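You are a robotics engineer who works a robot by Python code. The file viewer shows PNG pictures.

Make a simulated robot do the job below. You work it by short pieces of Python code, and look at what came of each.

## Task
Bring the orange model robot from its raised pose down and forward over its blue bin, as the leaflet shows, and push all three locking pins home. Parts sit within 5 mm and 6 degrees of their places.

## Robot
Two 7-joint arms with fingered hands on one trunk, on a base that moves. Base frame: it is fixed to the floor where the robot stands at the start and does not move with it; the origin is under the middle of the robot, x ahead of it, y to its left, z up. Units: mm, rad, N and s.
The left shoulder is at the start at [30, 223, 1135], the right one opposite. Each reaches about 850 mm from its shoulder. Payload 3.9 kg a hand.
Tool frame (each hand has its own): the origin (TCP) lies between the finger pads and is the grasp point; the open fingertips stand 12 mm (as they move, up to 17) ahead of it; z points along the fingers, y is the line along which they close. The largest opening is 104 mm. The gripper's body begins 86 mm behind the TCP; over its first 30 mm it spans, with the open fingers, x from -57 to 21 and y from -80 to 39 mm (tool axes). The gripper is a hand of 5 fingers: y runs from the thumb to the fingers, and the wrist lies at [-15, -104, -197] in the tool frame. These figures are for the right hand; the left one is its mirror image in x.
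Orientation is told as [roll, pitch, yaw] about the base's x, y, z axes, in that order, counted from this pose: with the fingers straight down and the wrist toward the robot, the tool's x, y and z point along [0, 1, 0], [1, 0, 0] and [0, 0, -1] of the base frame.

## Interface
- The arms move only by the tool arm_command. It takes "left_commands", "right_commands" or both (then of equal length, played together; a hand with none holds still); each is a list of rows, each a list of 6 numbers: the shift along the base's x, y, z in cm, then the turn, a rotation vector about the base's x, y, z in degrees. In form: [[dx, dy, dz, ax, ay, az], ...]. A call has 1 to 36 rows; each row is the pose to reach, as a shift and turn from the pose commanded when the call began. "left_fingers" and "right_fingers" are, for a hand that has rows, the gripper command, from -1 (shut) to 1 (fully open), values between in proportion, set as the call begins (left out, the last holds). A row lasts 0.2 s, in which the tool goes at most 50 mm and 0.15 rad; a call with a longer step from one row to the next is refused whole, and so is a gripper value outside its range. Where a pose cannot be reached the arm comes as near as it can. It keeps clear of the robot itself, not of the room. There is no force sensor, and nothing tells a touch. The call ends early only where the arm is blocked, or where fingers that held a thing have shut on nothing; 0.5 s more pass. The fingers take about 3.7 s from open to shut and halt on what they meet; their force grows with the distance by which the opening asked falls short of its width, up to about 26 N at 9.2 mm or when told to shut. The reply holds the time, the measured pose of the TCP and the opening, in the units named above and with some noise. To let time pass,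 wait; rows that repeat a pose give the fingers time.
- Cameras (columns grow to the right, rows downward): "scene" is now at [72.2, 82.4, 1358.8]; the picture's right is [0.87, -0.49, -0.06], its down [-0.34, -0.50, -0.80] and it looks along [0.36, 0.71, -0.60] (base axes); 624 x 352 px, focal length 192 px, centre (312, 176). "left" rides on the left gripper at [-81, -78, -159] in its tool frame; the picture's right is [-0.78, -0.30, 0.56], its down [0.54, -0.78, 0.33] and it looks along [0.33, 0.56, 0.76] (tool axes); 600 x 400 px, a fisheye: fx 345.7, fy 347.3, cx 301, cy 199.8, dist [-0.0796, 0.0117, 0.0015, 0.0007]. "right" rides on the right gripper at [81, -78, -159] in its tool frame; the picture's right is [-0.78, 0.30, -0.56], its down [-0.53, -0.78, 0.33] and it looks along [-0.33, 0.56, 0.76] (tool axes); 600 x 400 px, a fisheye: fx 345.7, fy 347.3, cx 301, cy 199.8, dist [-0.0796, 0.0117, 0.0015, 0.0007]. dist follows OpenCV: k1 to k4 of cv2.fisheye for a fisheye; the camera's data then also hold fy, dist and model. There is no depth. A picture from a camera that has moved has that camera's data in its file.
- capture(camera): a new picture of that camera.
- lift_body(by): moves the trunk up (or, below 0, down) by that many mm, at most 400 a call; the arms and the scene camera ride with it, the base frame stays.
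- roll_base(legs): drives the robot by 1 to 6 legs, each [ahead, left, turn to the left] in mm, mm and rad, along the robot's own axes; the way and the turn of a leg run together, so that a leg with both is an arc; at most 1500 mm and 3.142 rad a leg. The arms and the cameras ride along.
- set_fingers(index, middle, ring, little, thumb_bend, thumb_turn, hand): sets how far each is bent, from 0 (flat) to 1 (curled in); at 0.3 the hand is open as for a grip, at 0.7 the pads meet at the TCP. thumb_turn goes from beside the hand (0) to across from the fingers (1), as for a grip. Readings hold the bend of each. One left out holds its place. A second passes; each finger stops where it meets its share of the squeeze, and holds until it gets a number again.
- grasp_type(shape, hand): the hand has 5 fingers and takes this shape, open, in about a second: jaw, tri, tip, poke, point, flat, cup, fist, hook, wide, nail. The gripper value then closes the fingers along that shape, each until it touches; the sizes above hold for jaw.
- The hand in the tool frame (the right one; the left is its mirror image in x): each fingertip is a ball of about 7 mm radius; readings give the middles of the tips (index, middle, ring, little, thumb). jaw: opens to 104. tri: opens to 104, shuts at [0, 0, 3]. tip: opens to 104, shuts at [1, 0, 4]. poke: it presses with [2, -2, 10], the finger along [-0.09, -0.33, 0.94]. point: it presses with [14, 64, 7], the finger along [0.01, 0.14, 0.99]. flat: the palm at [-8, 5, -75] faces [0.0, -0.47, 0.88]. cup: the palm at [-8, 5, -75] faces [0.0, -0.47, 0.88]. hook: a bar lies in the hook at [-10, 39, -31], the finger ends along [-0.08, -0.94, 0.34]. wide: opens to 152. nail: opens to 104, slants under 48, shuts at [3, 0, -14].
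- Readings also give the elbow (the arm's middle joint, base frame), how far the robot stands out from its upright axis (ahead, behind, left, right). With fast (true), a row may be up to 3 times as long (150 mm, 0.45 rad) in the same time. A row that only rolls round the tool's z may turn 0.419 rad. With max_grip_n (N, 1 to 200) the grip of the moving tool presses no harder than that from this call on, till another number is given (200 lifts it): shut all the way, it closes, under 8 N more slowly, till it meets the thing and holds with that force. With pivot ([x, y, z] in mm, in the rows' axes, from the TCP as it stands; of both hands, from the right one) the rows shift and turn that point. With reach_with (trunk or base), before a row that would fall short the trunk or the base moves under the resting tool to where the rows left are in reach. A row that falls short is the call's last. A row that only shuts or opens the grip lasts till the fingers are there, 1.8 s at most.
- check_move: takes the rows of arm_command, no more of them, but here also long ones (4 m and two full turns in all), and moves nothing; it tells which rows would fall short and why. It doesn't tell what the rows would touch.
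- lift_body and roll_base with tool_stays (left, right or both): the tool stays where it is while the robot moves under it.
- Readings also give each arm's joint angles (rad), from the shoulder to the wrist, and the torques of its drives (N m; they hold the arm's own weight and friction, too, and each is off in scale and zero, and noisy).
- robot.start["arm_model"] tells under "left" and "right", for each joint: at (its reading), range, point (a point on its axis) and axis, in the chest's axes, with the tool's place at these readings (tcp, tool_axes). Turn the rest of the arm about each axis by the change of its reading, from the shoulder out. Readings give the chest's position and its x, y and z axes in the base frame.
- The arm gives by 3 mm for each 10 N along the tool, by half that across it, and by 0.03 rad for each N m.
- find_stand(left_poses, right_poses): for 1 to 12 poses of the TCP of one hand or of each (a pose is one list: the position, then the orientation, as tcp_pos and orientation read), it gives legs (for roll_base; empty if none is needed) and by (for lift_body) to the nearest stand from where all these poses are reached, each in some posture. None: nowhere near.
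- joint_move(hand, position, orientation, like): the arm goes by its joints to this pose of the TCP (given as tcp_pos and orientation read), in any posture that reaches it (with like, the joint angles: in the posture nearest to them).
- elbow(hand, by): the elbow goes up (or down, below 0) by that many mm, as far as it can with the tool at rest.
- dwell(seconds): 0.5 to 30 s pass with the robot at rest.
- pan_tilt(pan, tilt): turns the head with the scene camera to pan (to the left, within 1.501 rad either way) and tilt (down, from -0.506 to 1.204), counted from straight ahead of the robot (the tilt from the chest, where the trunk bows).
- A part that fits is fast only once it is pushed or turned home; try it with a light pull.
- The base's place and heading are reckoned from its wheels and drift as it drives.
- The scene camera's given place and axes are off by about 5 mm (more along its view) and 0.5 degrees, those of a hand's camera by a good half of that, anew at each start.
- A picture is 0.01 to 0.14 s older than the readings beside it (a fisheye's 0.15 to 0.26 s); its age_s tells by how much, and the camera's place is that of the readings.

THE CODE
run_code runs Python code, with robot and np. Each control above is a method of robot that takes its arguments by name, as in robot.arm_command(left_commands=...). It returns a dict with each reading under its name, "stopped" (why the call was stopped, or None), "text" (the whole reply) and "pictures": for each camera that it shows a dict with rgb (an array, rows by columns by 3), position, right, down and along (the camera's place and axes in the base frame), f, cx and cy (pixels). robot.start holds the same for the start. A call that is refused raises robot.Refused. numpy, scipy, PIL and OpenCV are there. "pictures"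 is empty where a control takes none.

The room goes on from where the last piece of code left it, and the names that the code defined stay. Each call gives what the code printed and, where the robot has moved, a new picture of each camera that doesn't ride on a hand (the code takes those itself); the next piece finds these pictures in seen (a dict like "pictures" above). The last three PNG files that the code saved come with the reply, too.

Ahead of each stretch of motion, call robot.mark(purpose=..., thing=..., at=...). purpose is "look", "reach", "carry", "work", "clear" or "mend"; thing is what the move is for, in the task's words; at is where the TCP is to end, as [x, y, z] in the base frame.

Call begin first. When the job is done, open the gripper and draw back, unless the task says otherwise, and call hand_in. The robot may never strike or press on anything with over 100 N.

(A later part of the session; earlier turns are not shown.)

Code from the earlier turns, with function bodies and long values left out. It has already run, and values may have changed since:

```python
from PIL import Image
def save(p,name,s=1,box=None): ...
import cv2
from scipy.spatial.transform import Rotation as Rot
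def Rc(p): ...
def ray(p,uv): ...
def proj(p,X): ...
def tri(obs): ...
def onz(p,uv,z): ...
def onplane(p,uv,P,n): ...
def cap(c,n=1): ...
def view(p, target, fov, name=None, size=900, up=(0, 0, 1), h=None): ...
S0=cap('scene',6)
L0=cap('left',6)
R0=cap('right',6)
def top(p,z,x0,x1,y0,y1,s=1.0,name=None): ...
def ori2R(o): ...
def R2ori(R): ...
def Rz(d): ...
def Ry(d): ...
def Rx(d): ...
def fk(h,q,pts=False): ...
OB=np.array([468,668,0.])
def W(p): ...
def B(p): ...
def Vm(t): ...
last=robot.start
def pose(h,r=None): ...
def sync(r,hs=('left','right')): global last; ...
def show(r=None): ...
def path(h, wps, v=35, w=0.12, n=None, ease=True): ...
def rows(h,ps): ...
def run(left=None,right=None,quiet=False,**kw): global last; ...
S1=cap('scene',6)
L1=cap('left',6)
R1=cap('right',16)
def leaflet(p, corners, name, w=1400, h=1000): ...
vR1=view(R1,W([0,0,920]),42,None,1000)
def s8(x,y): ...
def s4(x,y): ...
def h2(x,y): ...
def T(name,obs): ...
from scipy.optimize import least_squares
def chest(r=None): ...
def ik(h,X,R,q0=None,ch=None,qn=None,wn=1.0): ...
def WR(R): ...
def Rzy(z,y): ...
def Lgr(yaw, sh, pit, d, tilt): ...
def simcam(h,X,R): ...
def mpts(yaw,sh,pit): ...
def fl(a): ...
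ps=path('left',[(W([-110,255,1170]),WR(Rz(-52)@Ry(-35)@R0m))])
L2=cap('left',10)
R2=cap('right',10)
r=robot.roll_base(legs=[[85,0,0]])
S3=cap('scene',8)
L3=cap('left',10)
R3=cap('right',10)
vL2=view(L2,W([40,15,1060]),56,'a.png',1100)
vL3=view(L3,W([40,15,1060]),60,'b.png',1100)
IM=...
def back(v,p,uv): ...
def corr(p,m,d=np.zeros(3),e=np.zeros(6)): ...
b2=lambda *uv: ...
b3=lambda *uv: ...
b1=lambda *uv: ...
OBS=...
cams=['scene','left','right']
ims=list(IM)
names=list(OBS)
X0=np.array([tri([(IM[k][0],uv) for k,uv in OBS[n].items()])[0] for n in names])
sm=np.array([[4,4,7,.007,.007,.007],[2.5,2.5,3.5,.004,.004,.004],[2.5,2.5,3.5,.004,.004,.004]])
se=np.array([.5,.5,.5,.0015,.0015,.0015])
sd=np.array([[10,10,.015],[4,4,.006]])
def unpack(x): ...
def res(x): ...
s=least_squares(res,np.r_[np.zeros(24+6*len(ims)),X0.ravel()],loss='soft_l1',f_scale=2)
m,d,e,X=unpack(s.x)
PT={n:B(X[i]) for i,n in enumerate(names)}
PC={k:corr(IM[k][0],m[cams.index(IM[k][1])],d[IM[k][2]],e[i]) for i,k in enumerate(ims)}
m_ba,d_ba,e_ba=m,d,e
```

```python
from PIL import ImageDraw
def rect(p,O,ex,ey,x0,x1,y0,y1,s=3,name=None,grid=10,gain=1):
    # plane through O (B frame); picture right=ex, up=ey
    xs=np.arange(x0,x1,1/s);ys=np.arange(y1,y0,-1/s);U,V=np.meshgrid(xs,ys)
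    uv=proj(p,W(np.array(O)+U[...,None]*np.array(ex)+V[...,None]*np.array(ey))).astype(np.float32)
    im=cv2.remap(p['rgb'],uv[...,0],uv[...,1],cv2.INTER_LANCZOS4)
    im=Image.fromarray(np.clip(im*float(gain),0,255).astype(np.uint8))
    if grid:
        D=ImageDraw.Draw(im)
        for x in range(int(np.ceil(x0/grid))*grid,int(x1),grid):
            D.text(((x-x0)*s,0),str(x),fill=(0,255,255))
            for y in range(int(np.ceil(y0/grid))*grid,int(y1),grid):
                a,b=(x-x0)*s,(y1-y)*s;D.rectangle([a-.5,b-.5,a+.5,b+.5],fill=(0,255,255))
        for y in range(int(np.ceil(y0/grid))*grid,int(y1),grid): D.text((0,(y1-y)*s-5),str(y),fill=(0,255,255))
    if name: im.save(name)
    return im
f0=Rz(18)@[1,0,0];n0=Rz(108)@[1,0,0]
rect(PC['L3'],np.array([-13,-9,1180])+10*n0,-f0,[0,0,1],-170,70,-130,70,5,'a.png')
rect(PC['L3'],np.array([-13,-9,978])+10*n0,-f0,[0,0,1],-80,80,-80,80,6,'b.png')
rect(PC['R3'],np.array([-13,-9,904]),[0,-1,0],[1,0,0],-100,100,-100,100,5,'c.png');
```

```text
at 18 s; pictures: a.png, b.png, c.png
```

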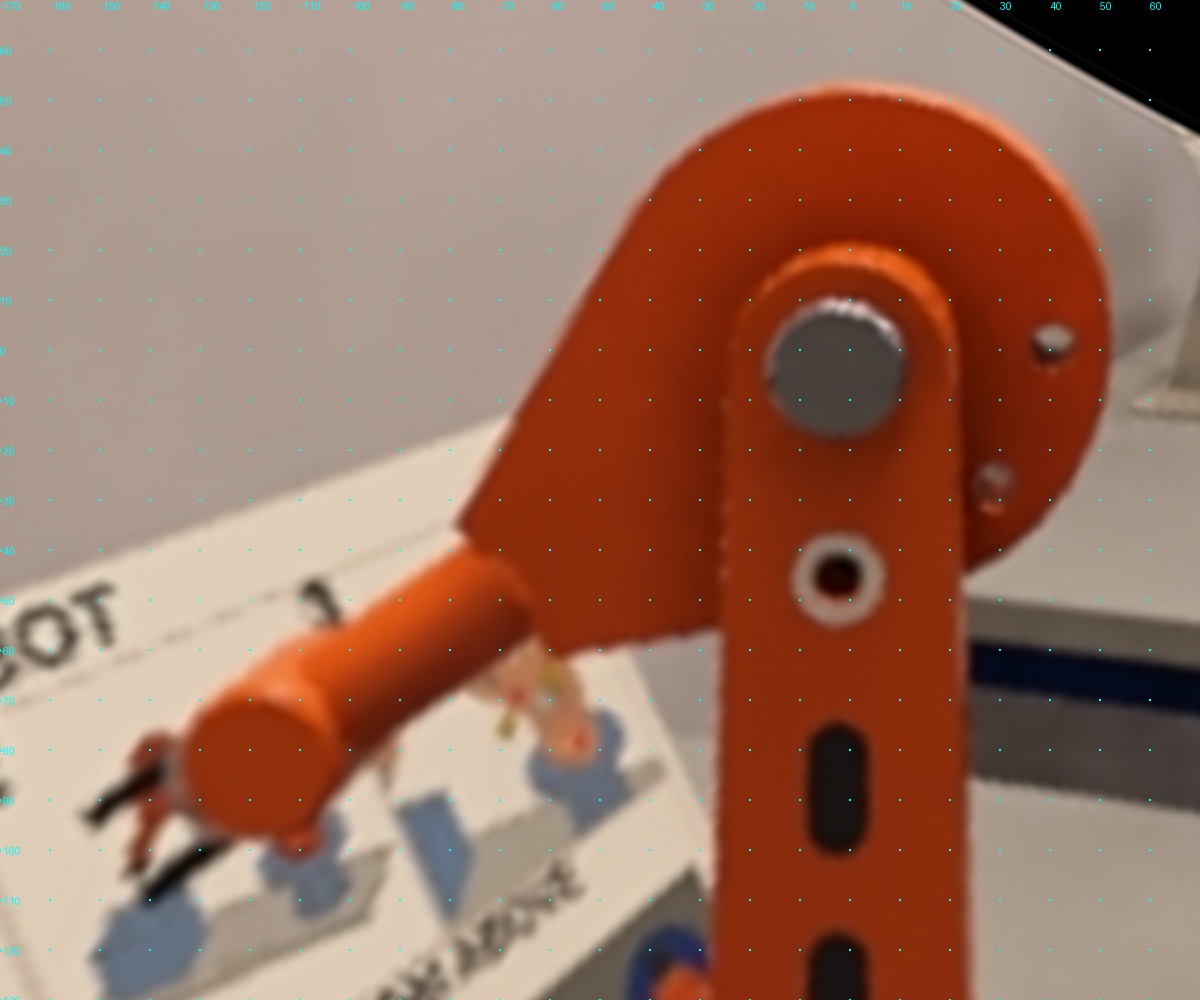

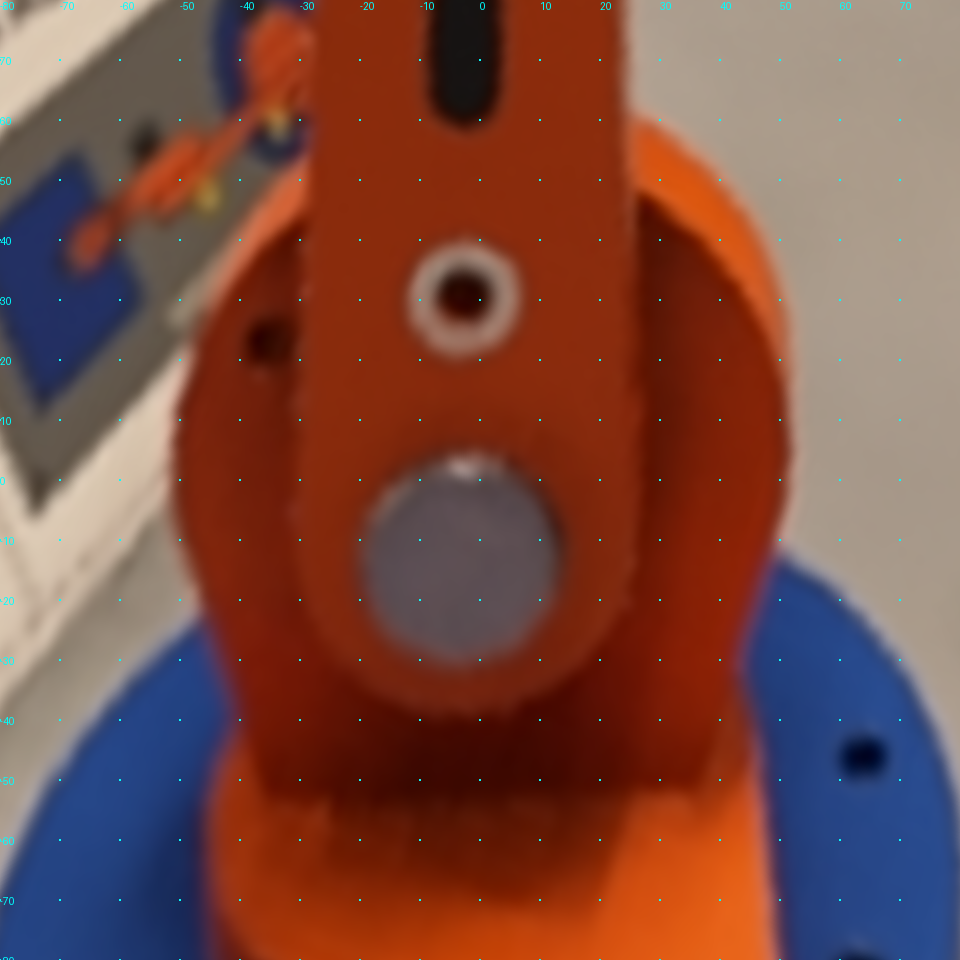

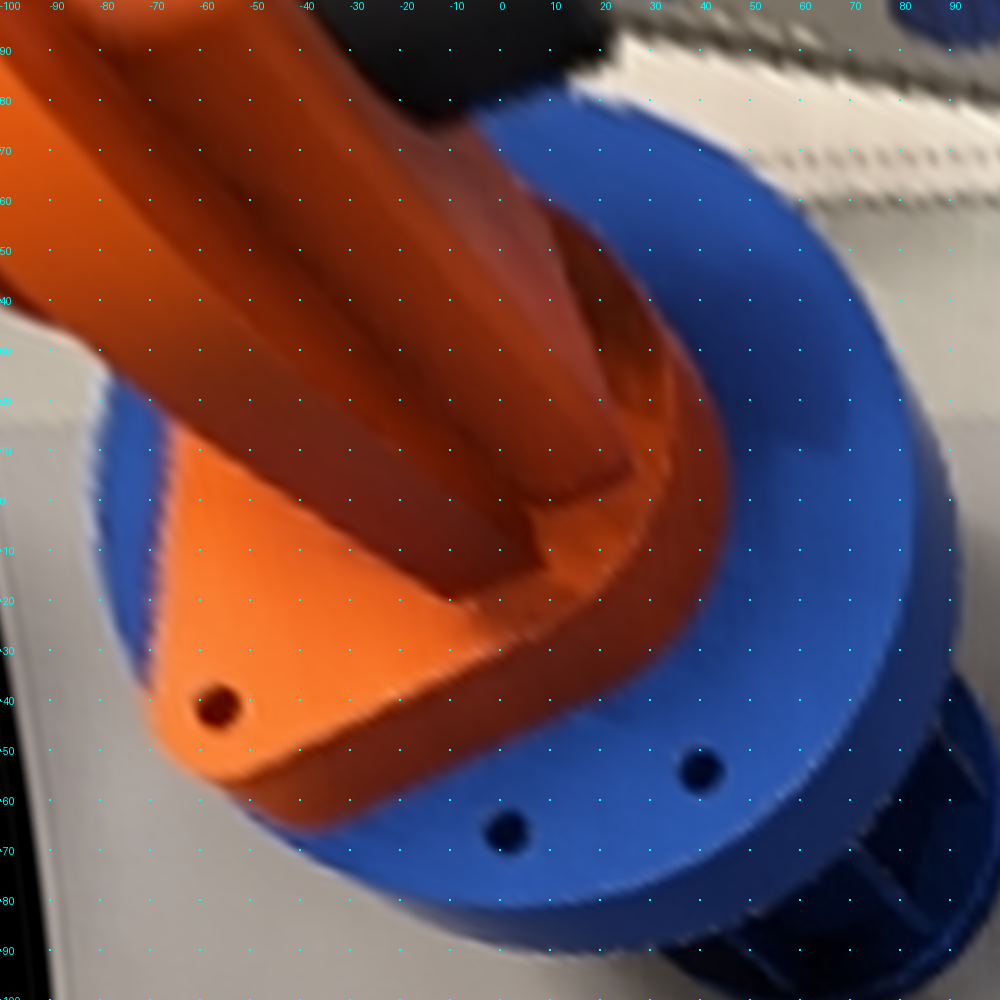

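```python
from scipy.spatial import cKDTree,ConvexHull
from scipy.ndimage import map_coordinates
G=dict(cu=-13,cv=-9,zb=904,Rb=81.5,tb=16,rh=67,a1=181,a2=216.5,rho=4,zt=921,at=209+0,Rt=45,rt=12,zs=978,Lu=203,rp=41,nd1=10,nd0=-9,na1=26,ra0=26,ra1=21.5,Rd=52,rcS=15.5,rcE=13,nc=29,rr=8.5,eh1=45,eh2=90,shh=59,lp=84,wp=15,rrod=11,lw=143,rw=15,nw=15,nrod=0,
 pu0=-122,pu1=96,pv0=-120,pv1=388,pz=810,pa=0,bu0=-73,bu1=48,bv0=229,bv1=352,bz=884,tu=-222,tz=802,
 p1u=-92,p1v=-221,p2u=-92,p2v=-271.6,p3u=-92,p3v=-322,pzt=858,pr=11,ph=24)
G['at']=np.degrees(np.arctan2(37.4,-54.4))+72
ST={'s':dict(yaw=-72.,sh=0.,el=0.)}
E0=35.
def cs(a): a=np.radians(a);return np.stack([np.cos(a),np.sin(a)],-1)
def arc(c,r,a0=0,a1=360,n=24):
    a=a0+(a1-a0)*(np.arange(n)+.5)/n;return np.array(c)+r*cs(a),cs(a+90)
def seg(a,b,n):
    a=np.array(a,float);b=np.array(b,float);t=(np.arange(n)+.5)/n
    return a+t[:,None]*(b-a),np.tile((b-a)/np.linalg.norm(b-a),(n,1))
def cat(*l): return np.concatenate([a[0] for a in l]),np.concatenate([a[1] for a in l])
def stad(r0,r1,L,n0,n1,ns):
    a=np.degrees(np.arccos((r0-r1)/L))
    return cat(arc([0,0],r0,a,360-a,n0),seg(r0*cs(-a),[L,0]+r1*cs(-a),ns),arc([L,0],r1,-a,a,n1),seg([L,0]+r1*cs(a),r0*cs(a),ns))
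def put(c,O,ex,ey):
    M=np.array([ex,ey],float);return np.array(O,float)+c[0]@M,c[1]@M
def frames(g,s):
    c,sn=cs(s['yaw']);n=-np.array([c,sn,0]);f=np.array([-sn,c,0]);up=np.array([0,0,1.])
    O=np.array([g['cu'],g['cv'],0]);S=O+g['zs']*up
    def dr(a): k=cs(a);return k[0]*up+k[1]*f
    E=S+g['Lu']*dr(s['sh']);fa=90+E0+s['sh']-s['el']
    return O,S,E,n,f,up,dr,fa
def model(g,s,cam=None,solids=False):
    O,S,E,n,f,up,dr,fa=frames(g,s);C={};SO=[];U=[1,0,0];V=[0,1,0]
    def prism(nm,c,O,ex,ey,ax,a,b,both=True):
        A=put(c,O+a*ax,ex,ey);Bk=put(c,O+b*ax,ex,ey);C[nm]=A
        if both: C[nm+'_b']=Bk
        if solids: SO.append(np.r_[A[0],Bk[0]])
    prism('blue',arc([0,0],g['Rb'],n=72),O,U,V,up,g['zb'],g['zb']-g['tb'])
    for k in '12': C['h'+k]=put(arc(g['rh']*cs(g['a'+k]),g['rho'],n=12),O+g['zb']*up,U,V)
    a=g['at']+s['yaw'];tx=np.r_[cs(a),0];ty=np.r_[cs(a+90),0]
    prism('tab',stad(g['Rt'],g['rt'],g['rh'],24,8,12),O,tx,ty,up,g['zt'],g['zb']+1,False)
    C['tabh']=put(arc([g['rh'],0],g['rho'],n=16),O+g['zt']*up,tx,ty)
    prism('sd',arc([0,0],g['Rd'],-100,100,40),S,up,f,n,g['nd1'],g['nd0'])
    if solids:
        SO[-1]=np.r_[SO[-1],[S+a*37*f+b*n-57*up for a in(1,-1) for b in (g['nd1'],g['nd0'])]]
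        SO.append(np.array([S+a*25*f+b*n+c*up for a in(1,-1) for b in (-28,-9) for c in (-57,22)]))
        for Q,a,b,r_ in ((S,-28,-60,17),(E,-9,-35,15)): SO.append(np.r_[put(arc([0,0],r_),Q+a*n,f,up)[0],put(arc([0,0],r_),Q+b*n,f,up)[0]])
    C['shh']=put(arc(g['rp']*cs(g['shh']),g['rho'],n=12),S+g['nd1']*n,up,f)
    C['shh_b']=put(arc(g['rp']*cs(g['shh']),g['rho'],n=12),S+g['nd0']*n,up,f)
    ax,ay=dr(s['sh']),dr(s['sh']+90)
    prism('arm',stad(g['ra0'],g['ra1'],g['Lu'],14,12,40),S,ax,ay,n,g['na1'],g['nd1']+1)
    C['capS']=put(arc([0,0],g['rcS']),S+g['nc']*n,ax,ay);C['capE']=put(arc([0,0],g['rcE']),E+g['nc']*n,ax,ay)
    for nm,Q in (('S',S+g['rp']*ax),('E',E-g['rp']*ax)):
        C['ring'+nm]=put(arc([0,0],g['rr'],n=20),Q+(g['na1']+.3)*n,ax,ay);C['hole'+nm]=put(arc([0,0],g.get('rho2',4.3),n=16),Q+(g['na1']+.3)*n,ax,ay)
    fx,fy=dr(fa),dr(fa+90);D=np.hypot(g['lp'],g['wp']);a=np.degrees(np.arctan2(g['wp'],g['lp'])+np.arccos(g['Rd']/D))
    prism('ed',cat(arc([0,0],g['Rd'],a,360-a,48),seg(g['Rd']*cs(-a),[g['lp'],-g['wp']],14),seg([g['lp'],g['wp']],g['Rd']*cs(a),14)),E,fx,fy,n,g['nd1'],g['nd0'])
    for k in '12': C['eh'+k]=put(arc(g['rp']*cs(90-E0+g['eh'+k]),g['rho'],n=12),E+g['nd1']*n,fx,fy)
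    prism('wr',arc([g['lw'],0],g['rw'],n=20),E,fx,fy,n,g['nw'],-g['nw'])
    if cam is not None:
        Q=E+g['nrod']*n;w=np.cross(fx,Q-cam);w/=np.linalg.norm(w)
        for k in (1,-1): C['rod%d'%k]=seg(Q+92*fx+k*g['rrod']*w,Q+122*fx+k*g['rrod']*w,8)
    if solids: SO.append(np.r_[put(arc([0,0],g['rrod']-.3),E+80*fx,n,fy)[0],put(arc([0,0],g['rrod']-.3),E+140*fx,n,fy)[0]])
    px,py=np.r_[cs(g['pa']),0],np.r_[cs(g['pa']+90),0]
    def rc(u0,u1,v0,v1,k): return cat(seg([u0,v0],[u1,v0],k),seg([u1,v0],[u1,v1],k),seg([u1,v1],[u0,v1],k),seg([u0,v1],[u0,v0],k))
    prism('bin',rc(g['bu0'],g['bu1'],g['bv0'],g['bv1'],12),np.zeros(3),px,py,up,g['bz'],g['pz'])
    for k in s.get('rack','123'):
        Q=np.array([g['p%su'%k],g['p%sv'%k],0])
        prism('pin'+k,arc([0,0],g['pr'],n=20),Q,U,V,up,g['pzt'],g['pzt']-g['ph'])
        if cam is not None:
            w=np.cross(up,Q-cam);w/=np.linalg.norm(w)
            for j in (1,-1): C['pin%s_s%d'%(k,j)]=seg(Q+(g['pzt']-4)*up+j*g['pr']*w,Q+(g['pzt']-g['ph']+4)*up+j*g['pr']*w,4)
    return (C,SO) if solids else C
def hidden(X,cam,SO):
    h=np.zeros(len(X),bool);D=cam-X
    for so in SO:
        eq=np.unique(ConvexHull(so).equations.round(5),axis=0);num=-(X@eq[:,:3].T+eq[:,3]+0.15);den=D@eq[:,:3].T
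        with np.errstate(divide='ignore',invalid='ignore'): t=num/den
        t0=np.max(np.where(den<0,t,0),1);t1=np.min(np.where(den>0,t,1),1);h|=(np.maximum(t0,0)<t1)
    return h
hm=np.zeros((400,600),np.uint8)
cv2.fillPoly(hm,[np.array([(0,525),(100,510),(340,275),(420,272),(570,315),(605,360),(590,395),(500,440),(450,435),(425,460),(500,490),(560,560),(610,635),(715,690),(720,760),(660,765),(520,715),(390,645),(340,760),(280,800),(0,800)])//2],1)
HM={'left':hm,'right':hm[:,::-1].copy(),'scene':np.zeros((352,624),np.uint8)}
def visible(p,C,SO,camn,sep=2.5,skip=()):
    ks=list(C);X=np.concatenate([C[k][0] for k in ks]);Tn=np.concatenate([C[k][1] for k in ks]);ids=np.concatenate([[i]*len(C[k][0]) for i,k in enumerate(ks)])
    uv=proj(p,W(X));t=proj(p,W(X+.1*Tn))-uv;t/=np.linalg.norm(t,axis=1)[:,None];nr=np.c_[-t[:,1],t[:,0]]
    H,Wd=p['rgb'].shape[:2];ok=(uv[:,0]>5)&(uv[:,0]<Wd-6)&(uv[:,1]>5)&(uv[:,1]<H-6)&(((W(X)-p['position'])@p['along'])>20)
    ok&=~hidden(X,B(p['position']),SO)
    mk=p.get('mask',HM[camn]);ii=np.where(ok)[0];ok[ii]=mk[uv[ii,1].astype(int),uv[ii,0].astype(int)]==0
    vis=ok.copy();ii=np.where(ok)[0]
    if len(ii):
        dd=uv[ii][None]-uv[ii][:,None];dn=np.abs((dd*nr[ii][:,None]).sum(-1));dt=np.abs((dd*t[ii][:,None]).sum(-1))
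        fam=np.array([k[:4] if k.startswith('pin') else k for k in ks])[ids[ii]]
        ok[ii]=~((dn<sep)&(dt<4)&(fam[None]!=fam[:,None])).any(1)
    for i,k in enumerate(ks):
        if any(k==s_ or (s_.endswith('*') and k.startswith(s_[:-1])) for s_ in skip): ok[ids==i]=False
    return uv,nr,ok,vis,np.array(ks)[ids]
def edges(p,uv,nr,rng=2.5,thr=9):
    ts=np.arange(-rng-2,rng+2.01,.25);tn=np.c_[nr[:,1],-nr[:,0]];im=p['rgb'].astype(float);pr=0
    for o in (-.7,0,.7):
        Q=uv[:,None]+ts[None,:,None]*nr[:,None]+o*tn[:,None]
        pr=pr+np.stack([map_coordinates(im[...,c],[Q[...,1],Q[...,0]],order=1,mode='nearest') for c in range(3)],-1)/3
    gr=np.linalg.norm(pr[:,4:]-pr[:,:-4],axis=-1);tg=ts[2:-2];off=np.zeros(len(uv));st=np.zeros(len(uv))
    for i in range(len(uv)):
        g_=gr[i];pk=[j for j in range(5,len(g_)-5) if g_[j]>=g_[j-1] and g_[j]>=g_[j+1]]
        if not pk: continue
        j=max(pk,key=lambda j:g_[j]*np.exp(-.5*(tg[j]/rng)**2));w=np.maximum(g_[j-5:j+6]-.6*g_[j],0)
        off[i]=(w@tg[j-5:j+6])/max(w.sum(),1e-9);st[i]=g_[j]
    return off,np.where(st>thr,np.minimum(st/45,1),0)
def overlay(p,camn,g,s,name,sc=3,box=None,mdl=None):
    C,SO=(mdl or model)(g,s,B(p['position']),True);uv,nr,ok,vis,_=visible(p,C,SO,camn)
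    if box is None: box=(max(0,int(uv[vis,0].min())-10),max(0,int(uv[vis,1].min())-10),int(uv[vis,0].max())+10,int(uv[vis,1].max())+10)
    im=Image.fromarray(p['rgb']).crop(box);im=im.resize((int(im.width*sc),int(im.height*sc)),Image.LANCZOS);D=ImageDraw.Draw(im)
    for (a,b),o in zip((uv[vis]+.5-box[:2])*sc-.5,ok[vis]): D.ellipse([a-1,b-1,a+1,b+1],fill=(0,255,0) if o else (0,200,255))
    im.save(name)
overlay(PC['L3'],'left',G,ST['s'],'a.png');overlay(PC['R3'],'right',G,ST['s'],'b.png');overlay(PC['S3'],'scene',G,ST['s'],'c.png',5)
```

```text
at 18 s; pictures: a.png, b.png, c.png
```

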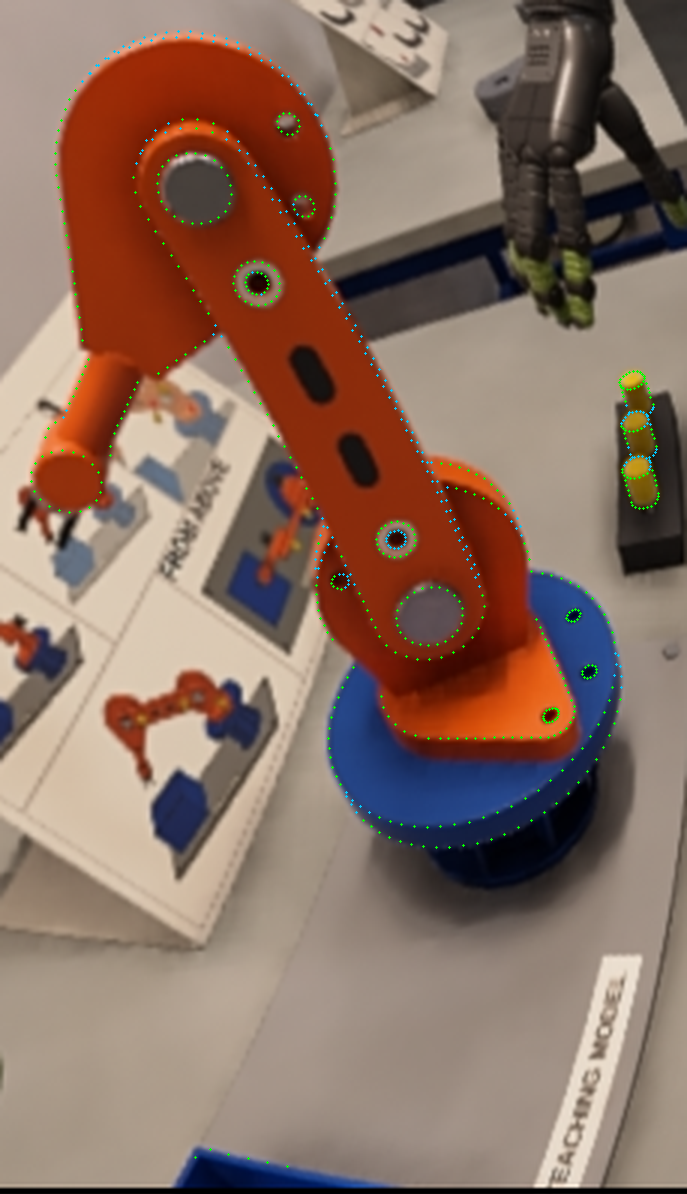

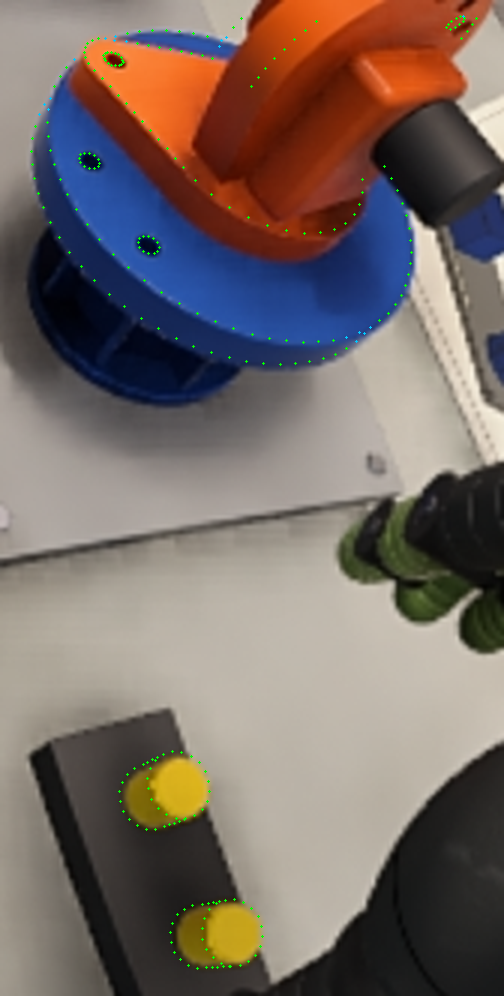

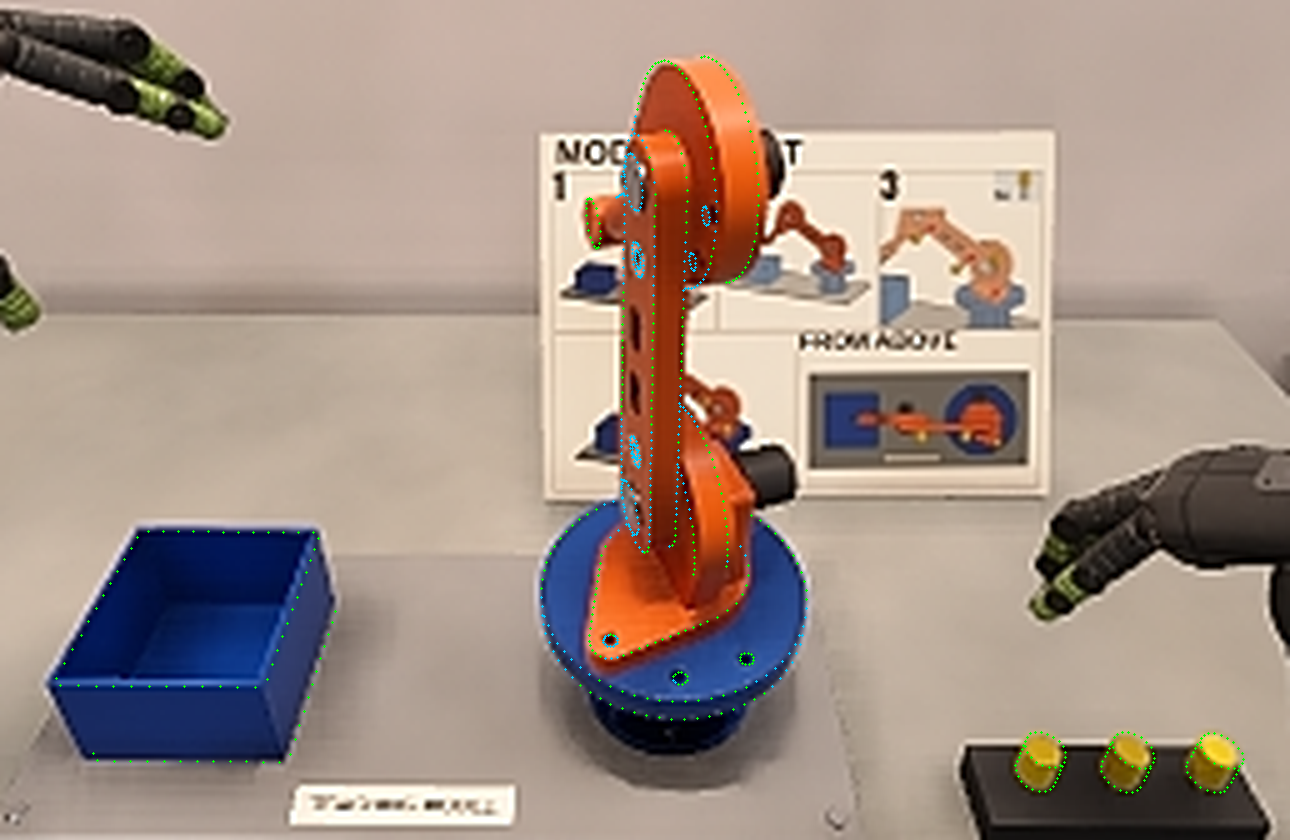

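```python
import time
PAR={('g',k):float(v) for k,v in G.items()};PAR[('g','rho2')]=4.3;PAR[('g','pr')]=10.
PRI={k:(v,4.) for k,v in PAR.items()}
def addstate(nm,sig=5,**kw):
    for k,v in kw.items(): PAR[('s',nm,k)]=float(v);PRI[('s',nm,k)]=(float(v),sig)
addstate('s',yaw=-72,sh=0,el=0)
for i,c in enumerate(cams):
    for j in range(6): PAR[('m',c,j)]=m_ba[i,j]/sm[i,j];PRI[('m',c,j)]=(0,1)
for i in range(2):
    for j in range(3): PAR[('d',i,j)]=d_ba[i,j]/sd[i,j];PRI[('d',i,j)]=(0,1)
IMG={}
def addimg(k,p,camn,state,stand=2,skip=(),rack='123',**kw):
    IMG[k]=dict(p=p,cam=camn,st=state,stand=stand,skip=skip,rack=rack,**kw)
    for j in range(6): PAR[('e',k,j)]=0.;PRI[('e',k,j)]=(0,1)
for i,k in enumerate(ims):
    addimg(k,IM[k][0],IM[k][1],'s',IM[k][2],skip=('*',) if k=='S0' else ())
    for j in range(6): PAR[('e',k,j)]=e_ba[i,j]/se[j]
POBS={n:OBS[n] for n in ['scFR','scBR','lfTL','lfTR']}
for n in POBS:
    for j in range(3): PAR[('x',n,j)]=PT[n][j];PRI[('x',n,j)]=(PT[n][j],30)
def getg(P=None): P=P or PAR;return {k[1]:v for k,v in P.items() if k[0]=='g'}
def gets(nm,P=None): P=P or PAR;return {k[2]:v for k,v in P.items() if k[0]=='s' and k[1]==nm}
def getp(k,P=None):
    P=P or PAR;I=IMG[k];c=I['cam']
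    return corr(I['p'],np.array([P[('m',c,j)] for j in range(6)])*sm[cams.index(c)],np.array([P[('d',I['stand'],j)] for j in range(3)])*sd[min(I['stand'],1)] if I['stand']!=2 else np.zeros(3),np.array([P[('e',k,j)] for j in range(6)])*se)
def mcorr(p,c): return corr(p,np.array([PAR[('m',c,j)] for j in range(6)])*sm[cams.index(c)])
def sti(k,P=None): return dict(gets(IMG[k]['st'],P),rack=IMG[k]['rack'])
GSKIP=('shh_b','arm_b')
def match(k,rng=2.5):
    I=IMG[k];p=getp(k);C,SO=model(getg(),sti(k),B(p['position']),True)
    uv,nr,ok,vis,nm=visible(p,C,SO,I['cam'],skip=tuple(I['skip'])+GSKIP);ii=np.where(ok)[0]
    off,w=edges(p,uv[ii],nr[ii],rng) if len(ii) else (np.zeros(0),np.zeros(0))
    j=w>0;I['m']=(ii[j],(uv[ii]+off[:,None]*nr[ii])[j],nr[ii][j],w[j],nm[ii][j])
def rimg(k,P):
    I=IMG[k];p=getp(k,P);ii,uv,nr,w,_=I['m'];o=[]
    if len(ii):
        C=model(getg(P),sti(k,P),B(p['position']));X=np.concatenate([c[0] for c in C.values()])[ii]
        o.append(((proj(p,W(X))-uv)*nr).sum(1)*w/.7)
    for n,ob in POBS.items():
        if k in ob: o.append((proj(p,W([P[('x',n,j)] for j in range(3)]))-ob[k])/.6)
    return np.concatenate(o) if o else np.zeros(0)
def touches(key,k):
    I=IMG[k];t=key[0]
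    return t=='g' or (t=='s' and key[1]==I['st']) or (t=='m' and key[1]==I['cam']) or (t=='d' and key[1]==I['stand']) or (t=='e' and key[1]==k) or (t=='x' and k in POBS[key[1]])
SIG={}
def fit(ks=None,free=None,rngs=(2.5,2,1.5),c=.5):
    ks=ks or list(IMG);keys=[k for k in PAR if (free is None or free(k)) and any(touches(k,i) for i in ks)]
    for rng in rngs:
        for k in ks: match(k,rng)
        Js=[];rs=[]
        for k in ks:
            r0=rimg(k,PAR);J=np.zeros((len(r0),len(keys)))
            for j,key in enumerate(keys):
                if touches(key,k):
                    PAR[key]+=1e-3;J[:,j]=(rimg(k,PAR)-r0)/1e-3;PAR[key]-=1e-3
            Js.append(J);rs.append(r0)
        J=np.concatenate(Js);r0=np.concatenate(rs);x=np.array([PAR[k] for k in keys]);mu,sg=np.array([PRI[k] for k in keys]).T;dx=np.zeros(len(x))
        for it in range(12):
            w=1/(1+((r0+J@dx)/(c*(3 if it<3 else 1)))**2);Hs=J.T@(J*w[:,None])+np.diag(1/sg**2)
            dx=-np.linalg.solve(Hs,J.T@(w*r0)+(x-mu)/sg**2)
        for k,v in zip(keys,x+dx): PAR[k]=v
    SIG.update(zip(keys,np.sqrt(np.diag(np.linalg.inv(Hs)))))
    print({k:(len(IMG[k]['m'][0]),round(float(.7*1.48*np.median(np.abs(np.r_[rimg(k,PAR),0]))),2)) for k in ks})
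def rep(t,*a): print(', '.join('%s=%.2f(%.2f)'%('.'.join(map(str,k[1:])),v,SIG.get(k,0)) for k,v in PAR.items() if k[0]==t and (not a or k[1] in a)))
t0=time.time();fit();print(time.time()-t0);rep('g');rep('s');rep('m');rep('d')
# leaflet final picture (rectified px): affine/perspective camera fit
lv=leaflet(R3,[(905/2,-25/2),(1128/2,426/2),(815/2,560/2),(618/2,105/2)],'a.png')
```

```text
{'S0': (0, 0.0), 'L0': (192, 0.17), 'R0': (78, 0.19), 'S1': (427, 0.18), 'L1': (92, 0.17), 'R1': (340, 0.19), 'L2': (558, 0.2), 'R2': (258, 0.18), 'S3': (462, 0.2), 'L3': (514, 0.19), 'R3': (247, 0.23)}
4.284897327423096
cu=-12.56(0.86), cv=-9.46(0.86), zb=903.24(1.17), Rb=81.95(0.22), tb=17.18(0.26), rh=67.10(0.22), a1=180.28(0.25), a2=215.39(0.24), rho=3.84(0.08), zt=920.35(1.15), at=215.08(0.20), Rt=46.34(0.19), rt=13.38(0.19), zs=978.11(1.14), Lu=201.10(0.55), rp=40.26(0.19), nd1=7.60(0.26), nd0=-12.27(0.23), na1=26.51(0.27), ra0=26.31(0.35), ra1=20.72(0.34), Rd=51.64(0.17), rcS=16.27(0.27), rcE=13.44(0.19), nc=28.67(0.50), rr=8.75(0.12), eh1=42.36(0.85), eh2=90.57(0.57), shh=59.70(1.49), lp=84.81(3.61), wp=16.69(1.74), rrod=11.92(0.17), lw=142.82(0.74), rw=15.18(0.25), nw=12.49(0.65), nrod=-1.69(0.65), pu0=-122.00(4.00), pu1=96.00(4.00), pv0=-120.00(4.00), pv1=388.00(4.00), pz=810.60(1.38), pa=0.15(0.22), bu0=-74.01(1.21), bu1=49.24(1.38), bv0=230.11(1.01), bv1=353.53(1.24), bz=884.75(1.31), tu=-222.00(4.00), tz=802.00(4.00), p1u=-92.79(0.92), p1v=-221.04(0.98), p2u=-92.70(0.96), p2v=-271.11(1.04), p3u=-92.44(1.03), p3v=-321.48(1.13), pzt=857.97(1.29), pr=9.77(0.06), ph=23.12(0.30), rho2=4.43(0.19)
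s.yaw=-69.90(0.18), s.sh=0.06(0.10), s.el=0.12(0.10)
scene.0=0.48(0.31), scene.1=0.42(0.46), scene.2=-1.17(0.21), scene.3=0.13(0.40), scene.4=-0.27(0.29), scene.5=0.67(0.24), left.0=0.53(0.56), left.1=0.26(0.37), left.2=-0.09(0.27), left.3=1.85(0.44), left.4=0.95(0.37), left.5=1.01(0.37), right.0=-0.18(0.43), right.1=-0.54(0.48), right.2=-1.27(0.32), right.3=0.91(0.48), right.4=-0.03(0.45), right.5=-0.47(0.45)
0.0=-0.14(0.13), 0.1=-0.76(0.14), 0.2=0.32(0.16), 1.0=-0.50(0.14), 1.1=-0.66(0.14), 1.2=-0.13(0.21)
at 18 s; pictures: a.png
```

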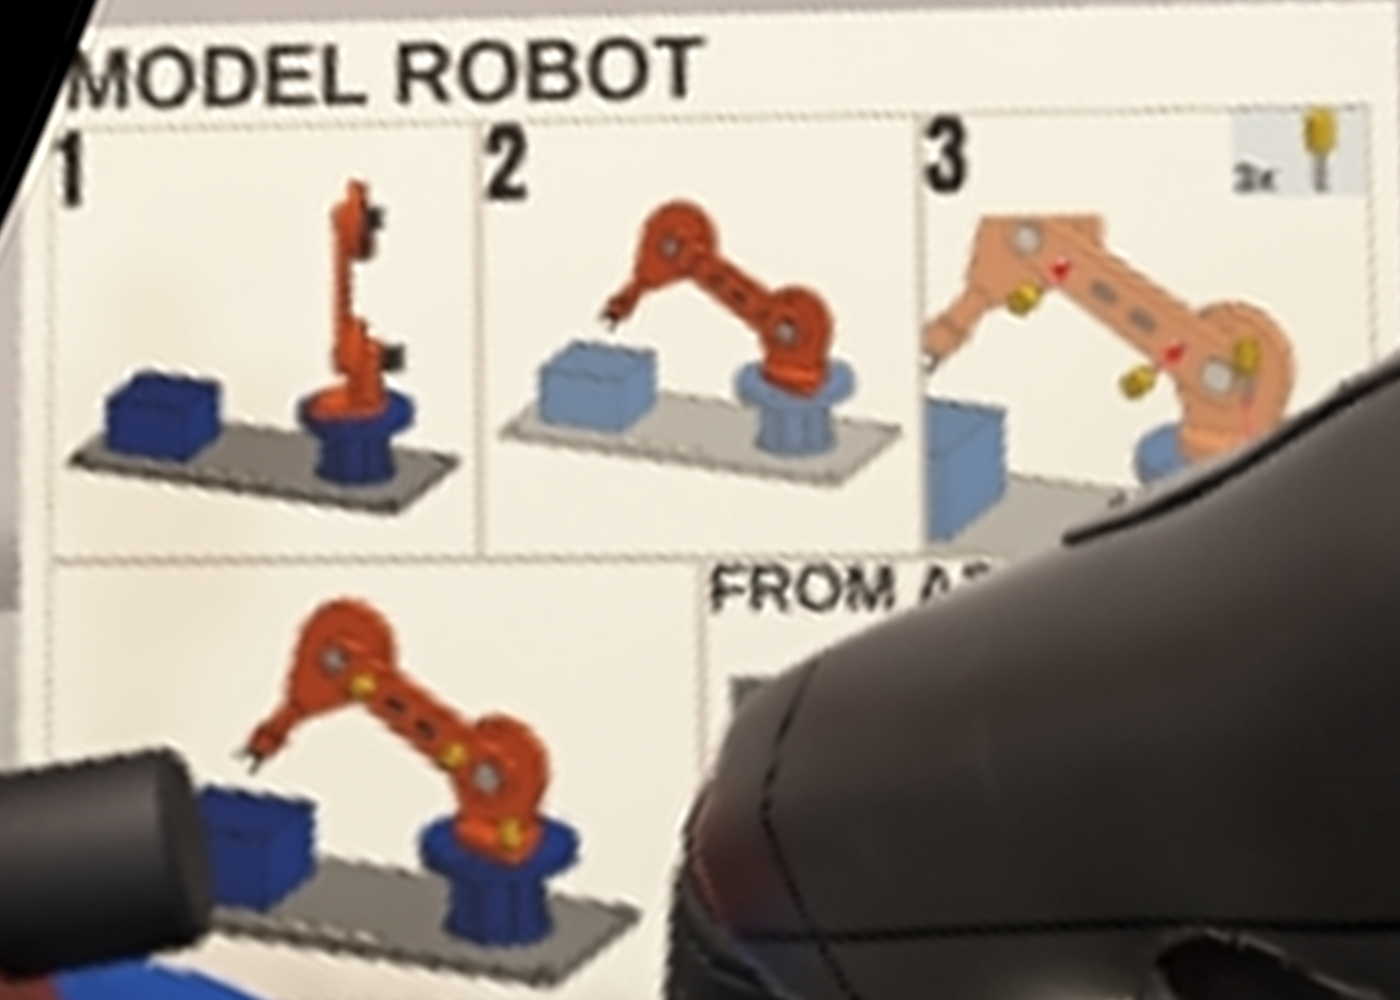

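```python
g=getg()
def lpts(s):
    O,S,E,n,f,up,dr,fa=frames(g,s)
    return np.array([[-122,388,810],[-122,-120,810],[96,-120,810],[-74,353,811],[-74,230,811],[-74,353,885],[49,230,885],S+29*n,E+29*n,E+143*dr(fa)+6*n])
luv=np.array([(501,431),(836,484),(902,428),(542,420),(611,431),(541,364),(656,350),(787,331),(670,245),(620,305)])
for s_ in [(0,60,45),(0,30,45),(0,60,90),(0,60,0),(-35,60,45),(0,30,0)]:
    X=lpts(dict(yaw=s_[0],sh=s_[1],el=s_[2]));A=np.c_[X,np.ones(len(X))];M=np.linalg.lstsq(A,luv,rcond=None)[0];print(s_,np.sqrt(np.mean((A@M-luv)**2)).round(1))
def Ffr(s,g=None):
    g=g or getg();O,S,E,n,f,up,dr,fa=frames(g,s);fx=dr(fa)
    return E,np.array([fx,-n,np.cross(fx,-n)]).T
def grasp(s,d,roll,tilt,deep=3):
    E,F=Ffr(s);R=F@Rx(roll)@Ry(tilt);return E+F@[d,2.2,0]+deep*R[:,2],R
s0=gets('s');sG=dict(yaw=0.2,sh=60,el=45)
def lerp(a,b,t): return {k:a[k]+(b[k]-a[k])*t for k in b}
O,S,E,n,f,up,dr,fa=frames(g,sG)
KP=dict(E=E,pE=E-40*dr(60)+27*n,pS=S+40*dr(60)+27*n,pB=O+np.r_[67*cs(215.3),920])
for roll in (0,-25,-45):
  for tilt in (10,20):
    q=np.array(last['left_joint angles']);print('roll',roll,'tilt',tilt)
    for t in (0,.5,1):
        X,R=grasp(lerp(s0,sG,t),107,roll,tilt);q,e,P=ik('left',W(X),WR(R),q);print('  ',X.round(),R[:,2].round(2),q.round(2),round(e,1),P[3].round(),P[5].round())
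    p=simcam('left',W(X),WR(R));print('  cam',B(p['position']).round(),{k:(2*proj(p,W(v))).round() for k,v in KP.items()})
```

```text
(0, 60, 45) 2.5
(0, 30, 45) 13.8
(0, 60, 90) 14.2
(0, 60, 0) 15.7
(-35, 60, 45) 12.9
(0, 30, 0) 12.0
roll 0 tilt 10
   [  70.   18. 1115.] [-0.4  -0.14 -0.91] [ 1.82 -0.12 -0.46  0.13  1.28 -1.73 -0.7 ] 20.9 [-192.  198. 1213.] [ 100.  155. 1284.]
   [  91.  135. 1077.] [-0.31 -0.44 -0.84] [ 1.77  0.09 -0.53  0.08  1.32 -1.57 -0.41] 32.4 [-186.  267. 1197.] [ 113.  294. 1241.]
   [-11. 232. 994.] [ 0.   -0.64 -0.77] [ 1.62  0.34 -0.78  0.08  1.62 -1.5  -0.22] 177.2 [-195.  343. 1144.] [  92.  443. 1141.]
  cam [ -90.  272. 1169.] {'E': array([928., 283.]), 'pE': array([1038.,  399.]), 'pS': array([1103.,  437.]), 'pB': array([1111.,  526.])}
roll 0 tilt 20
   [  70.   18. 1115.] [-0.24 -0.09 -0.97] [ 1.85 -0.14 -0.55  0.13  1.28 -1.67 -0.77] 2.3 [-195.  191. 1221.] [  93.  140. 1301.]
   [  91.  136. 1077.] [-0.22 -0.31 -0.92] [ 1.43  0.25 -0.44  0.97  1.14 -1.64 -0.04] 0.0 [-192.  319. 1087.] [  56.  269. 1254.]
   [-11. 232. 994.] [ 0.   -0.5  -0.87] [ 0.77  0.44 -0.05  1.88  0.87 -1.72  0.59] 0.0 [-303.  386.  923.] [-116.  343. 1157.]
  cam [ -89.  241. 1173.] {'E': array([895., 253.]), 'pE': array([1044.,  365.]), 'pS': array([1146.,  385.]), 'pB': array([1170.,  473.])}
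roll -25 tilt 10
   [  70.   17. 1115.] [-0.2  -0.52 -0.83] [ 1.43  0.14 -0.5   0.91  1.52 -1.44 -0.31] 0.0 [-185.  283. 1087.] [  66.  205. 1237.]
   [  92.  135. 1078.] [ 0.07 -0.63 -0.78] [ 1.11  0.4  -0.35  1.43  1.17 -1.26  0.28] 0.0 [-236.  368.  999.] [ -10.  299. 1190.]
   [-10. 232. 995.] [ 0.42 -0.57 -0.71] [ 0.46  0.36  0.05  2.17  0.57 -1.36  0.79] 0.0 [-375.  363.  861.] [-188.  321. 1096.]
  cam [-141.  236. 1139.] {'E': array([926., 280.]), 'pE': array([1060.,  430.]), 'pS': array([1177.,  563.]), 'pB': array([1190.,  697.])}
roll -25 tilt 20
   [  71.   17. 1115.] [-0.06 -0.44 -0.89] [ 1.41  0.18 -0.56  1.08  1.42 -1.38 -0.25] 0.0 [-189.  296. 1079.] [  38.  192. 1251.]
   [  92.  135. 1077.] [ 0.14 -0.49 -0.86] [ 1.15  0.42 -0.44  1.5   1.04 -1.29  0.34] 0.0 [-233.  372. 1011.] [ -24.  274. 1208.]
   [-10. 232. 994.] [ 0.4  -0.43 -0.81] [ 0.55  0.47 -0.12  2.18  0.47 -1.47  0.89] 0.0 [-355.  393.  886.] [-185.  296. 1118.]
  cam [-132.  207. 1144.] {'E': array([893., 251.]), 'pE': array([1061.,  404.]), 'pS': array([1227.,  524.]), 'pB': array([1254.,  661.])}
roll -45 tilt 10
   [  71.   16. 1116.] [-0.   -0.74 -0.67] [ 1.17  0.23 -0.43  1.29  1.49 -1.11 -0.16] 0.0 [-214.  314. 1007.] [  18.  224. 1181.]
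   [  93.  135. 1078.] [ 0.38 -0.68 -0.63] [ 0.85  0.3  -0.19  1.71  0.84 -1.05  0.42] 0.0 [-273.  340.  928.] [ -65.  281. 1139.]
   [ -9. 232. 995.] [ 0.7  -0.42 -0.58] [ 0.29  0.01  0.08  2.29  0.1  -1.13  0.69] 0.0 [-418.  250.  821.] [-222.  269. 1052.]
  cam [-165.  198. 1107.] {'E': array([924., 278.]), 'pE': array([1067.,  435.]), 'pS': array([1232.,  662.]), 'pB': array([1241.,  846.])}
roll -45 tilt 20
   [  71.   17. 1116.] [ 0.13 -0.66 -0.74] [ 1.17  0.26 -0.48  1.42  1.31 -1.07 -0.06] 0.0 [-216.  323. 1007.] [  -9.  209. 1196.]
   [  93.  135. 1078.] [ 0.43 -0.54 -0.72] [ 0.89  0.31 -0.27  1.77  0.64 -1.13  0.51] 0.0 [-265.  343.  938.] [ -77.  256. 1159.]
   [ -9. 233. 995.] [ 0.67 -0.29 -0.69] [ 0.37  0.14 -0.09  2.29 -0.09 -1.31  0.85] 0.0 [-394.  292.  832.] [-218.  244. 1075.]
  cam [-151.  172. 1115.] {'E': array([890., 249.]), 'pE': array([1058.,  416.]), 'pS': array([1280.,  643.]), 'pB': array([1300.,  833.])}
at 18 s; pictures: none, as the robot has not moved
```

```python
def handpts(h,w=104):
    a=w/2+7;P=[]
    for x,zt in ((6,3),(-11,4),(-28,0),(-43,-15)):
        ch=np.array([[x,a,zt],[x,a*.5+32,-35],[x,25,-85]])
        P+= [ch[i]+(ch[i+1]-ch[i])*t for i in range(2) for t in np.linspace(0,1,4)]
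    ch=np.array([[0,-a,2],[0,-a*.4-35,-50],[0,-40,-100]]);P+=[ch[i]+(ch[i+1]-ch[i])*t for i in range(2) for t in np.linspace(0,1,4)]
    P+=[[81,-78,-159],[-15,-104,-197]];P=np.array(P,float)
    if h=='left': P[:,0]*=-1
    return P
def clear(h,ps,s,w=104):
    SO=model(getg(),dict(s,rack=''),None,True)[1];o=[]
    EQ=[ConvexHull(so).equations for so in SO]
    for X,R in ps:
        P=B(X+handpts(h,w)@R.T);o.append(min((P@e[:,:3].T+e[:,3]).max(1).min() for e in EQ)-9)
    return np.round(o)
GR=(107,-20,10)
X,R=grasp(s0,*GR)
ps=path('left',[(W(X-105*R[:,2]),WR(R)),(W(X-50*R[:,2]),None)],v=30,w=.11)
print(len(ps),clear('left',ps,s0));c=robot.check_move(left_commands=rows('left',ps))['text'];print(c)
if c.startswith('every') and clear('left',ps,s0).min()>15:
    robot.mark(purpose='reach',thing='orange model robot',at=fl(W(X)))
    r=run(left=ps,left_fingers=0.3)
    L4=cap('left',8);S4=cap('scene',6);save(L4,'a.png',2);save(S4,'b.png',5,(220,90,420,280))
    print(r['left_fingertips'])
```

```text
10 [145. 120.  92.  79.  56.  64.  71.  63.  51.  34.]
left hand would fall short: row 8 (row 8: the arm is stretched; short by 11.0 mm and 0.035 rad; another posture of the arm reaches the last pose; with reach_with the robot looks for a place from which the rows are in reach)
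left fingertips at the last pose, as now bent (base frame): [[571.0, 702.0, 1174.0], [582.0, 713.0, 1167.0], [593.0, 726.0, 1163.0], [600.0, 747.0, 1172.0], [481.0, 769.0, 1140.0]]
at 18 s; pictures: scene
```

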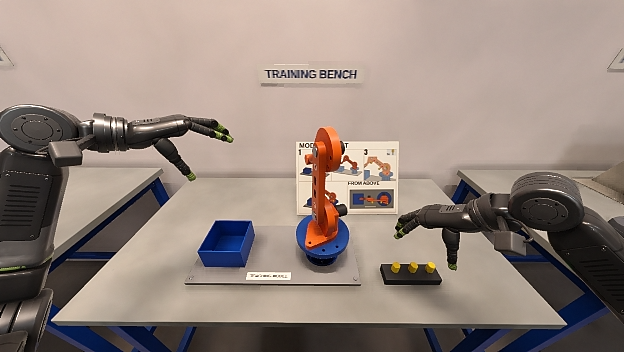

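```python
GR=(107,-24,12)
X,R=grasp(s0,*GR);Rm=grasp(s0,107,-32,14)[1]
ps=path('left',[(W(X-80*Rm[:,2]),WR(Rm)),(W(X-45*R[:,2]),WR(R))],v=28,w=.11)
print(len(ps),clear('left',ps,s0,80));c=robot.check_move(left_commands=rows('left',ps))['text'];print(c)
if c.startswith('every') and clear('left',ps,s0,80).min()>15:
    robot.mark(purpose='reach',thing='orange model robot',at=fl(W(X)))
    r=run(left=ps,left_fingers=0.2)
    L4=cap('left',8);S4=cap('scene',6);save(L4,'a.png',2);save(S4,'b.png',5,(220,90,420,280))
    print(r['left_fingertips'])
```

```text
10 [157. 135. 109.  81.  70.  42.  46.  50.  41.  27.]
every row is in reach
left fingertips at the last pose, as now bent (base frame): [[568.0, 702.0, 1173.0], [579.0, 713.0, 1165.0], [590.0, 727.0, 1162.0], [595.0, 749.0, 1171.0], [477.0, 764.0, 1132.0]]
t 20.4 stopped None base [-30.1, 472.4, 0.429] chest [-35.7, 464.0, 1138.4]
left B [  78.6   40.5 1153.1] rpyB [-25.3 -19.3 -55.6] w 62.5 q [ 1.56  0.17 -0.55  0.81  1.57 -1.48 -0.34] elbB [-182.  293. 1126.]
right B [-131.3 -236.3  988.3] rpyB [ 0.2  0.2 45.1] w 103.9 q [ 0.73  1.08 -0.25  2.16  1.47 -1.52  0.  ] elbB [-389. -483. 1019.]
[[-6.6, 38.1, 4.4], [10.9, 38.0, 4.5], [27.1, 38.4, -0.3], [43.7, 40.0, -12.1], [-0.1, -39.3, 3.6]]
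at 20 s; pictures: scene, a.png, b.png
```

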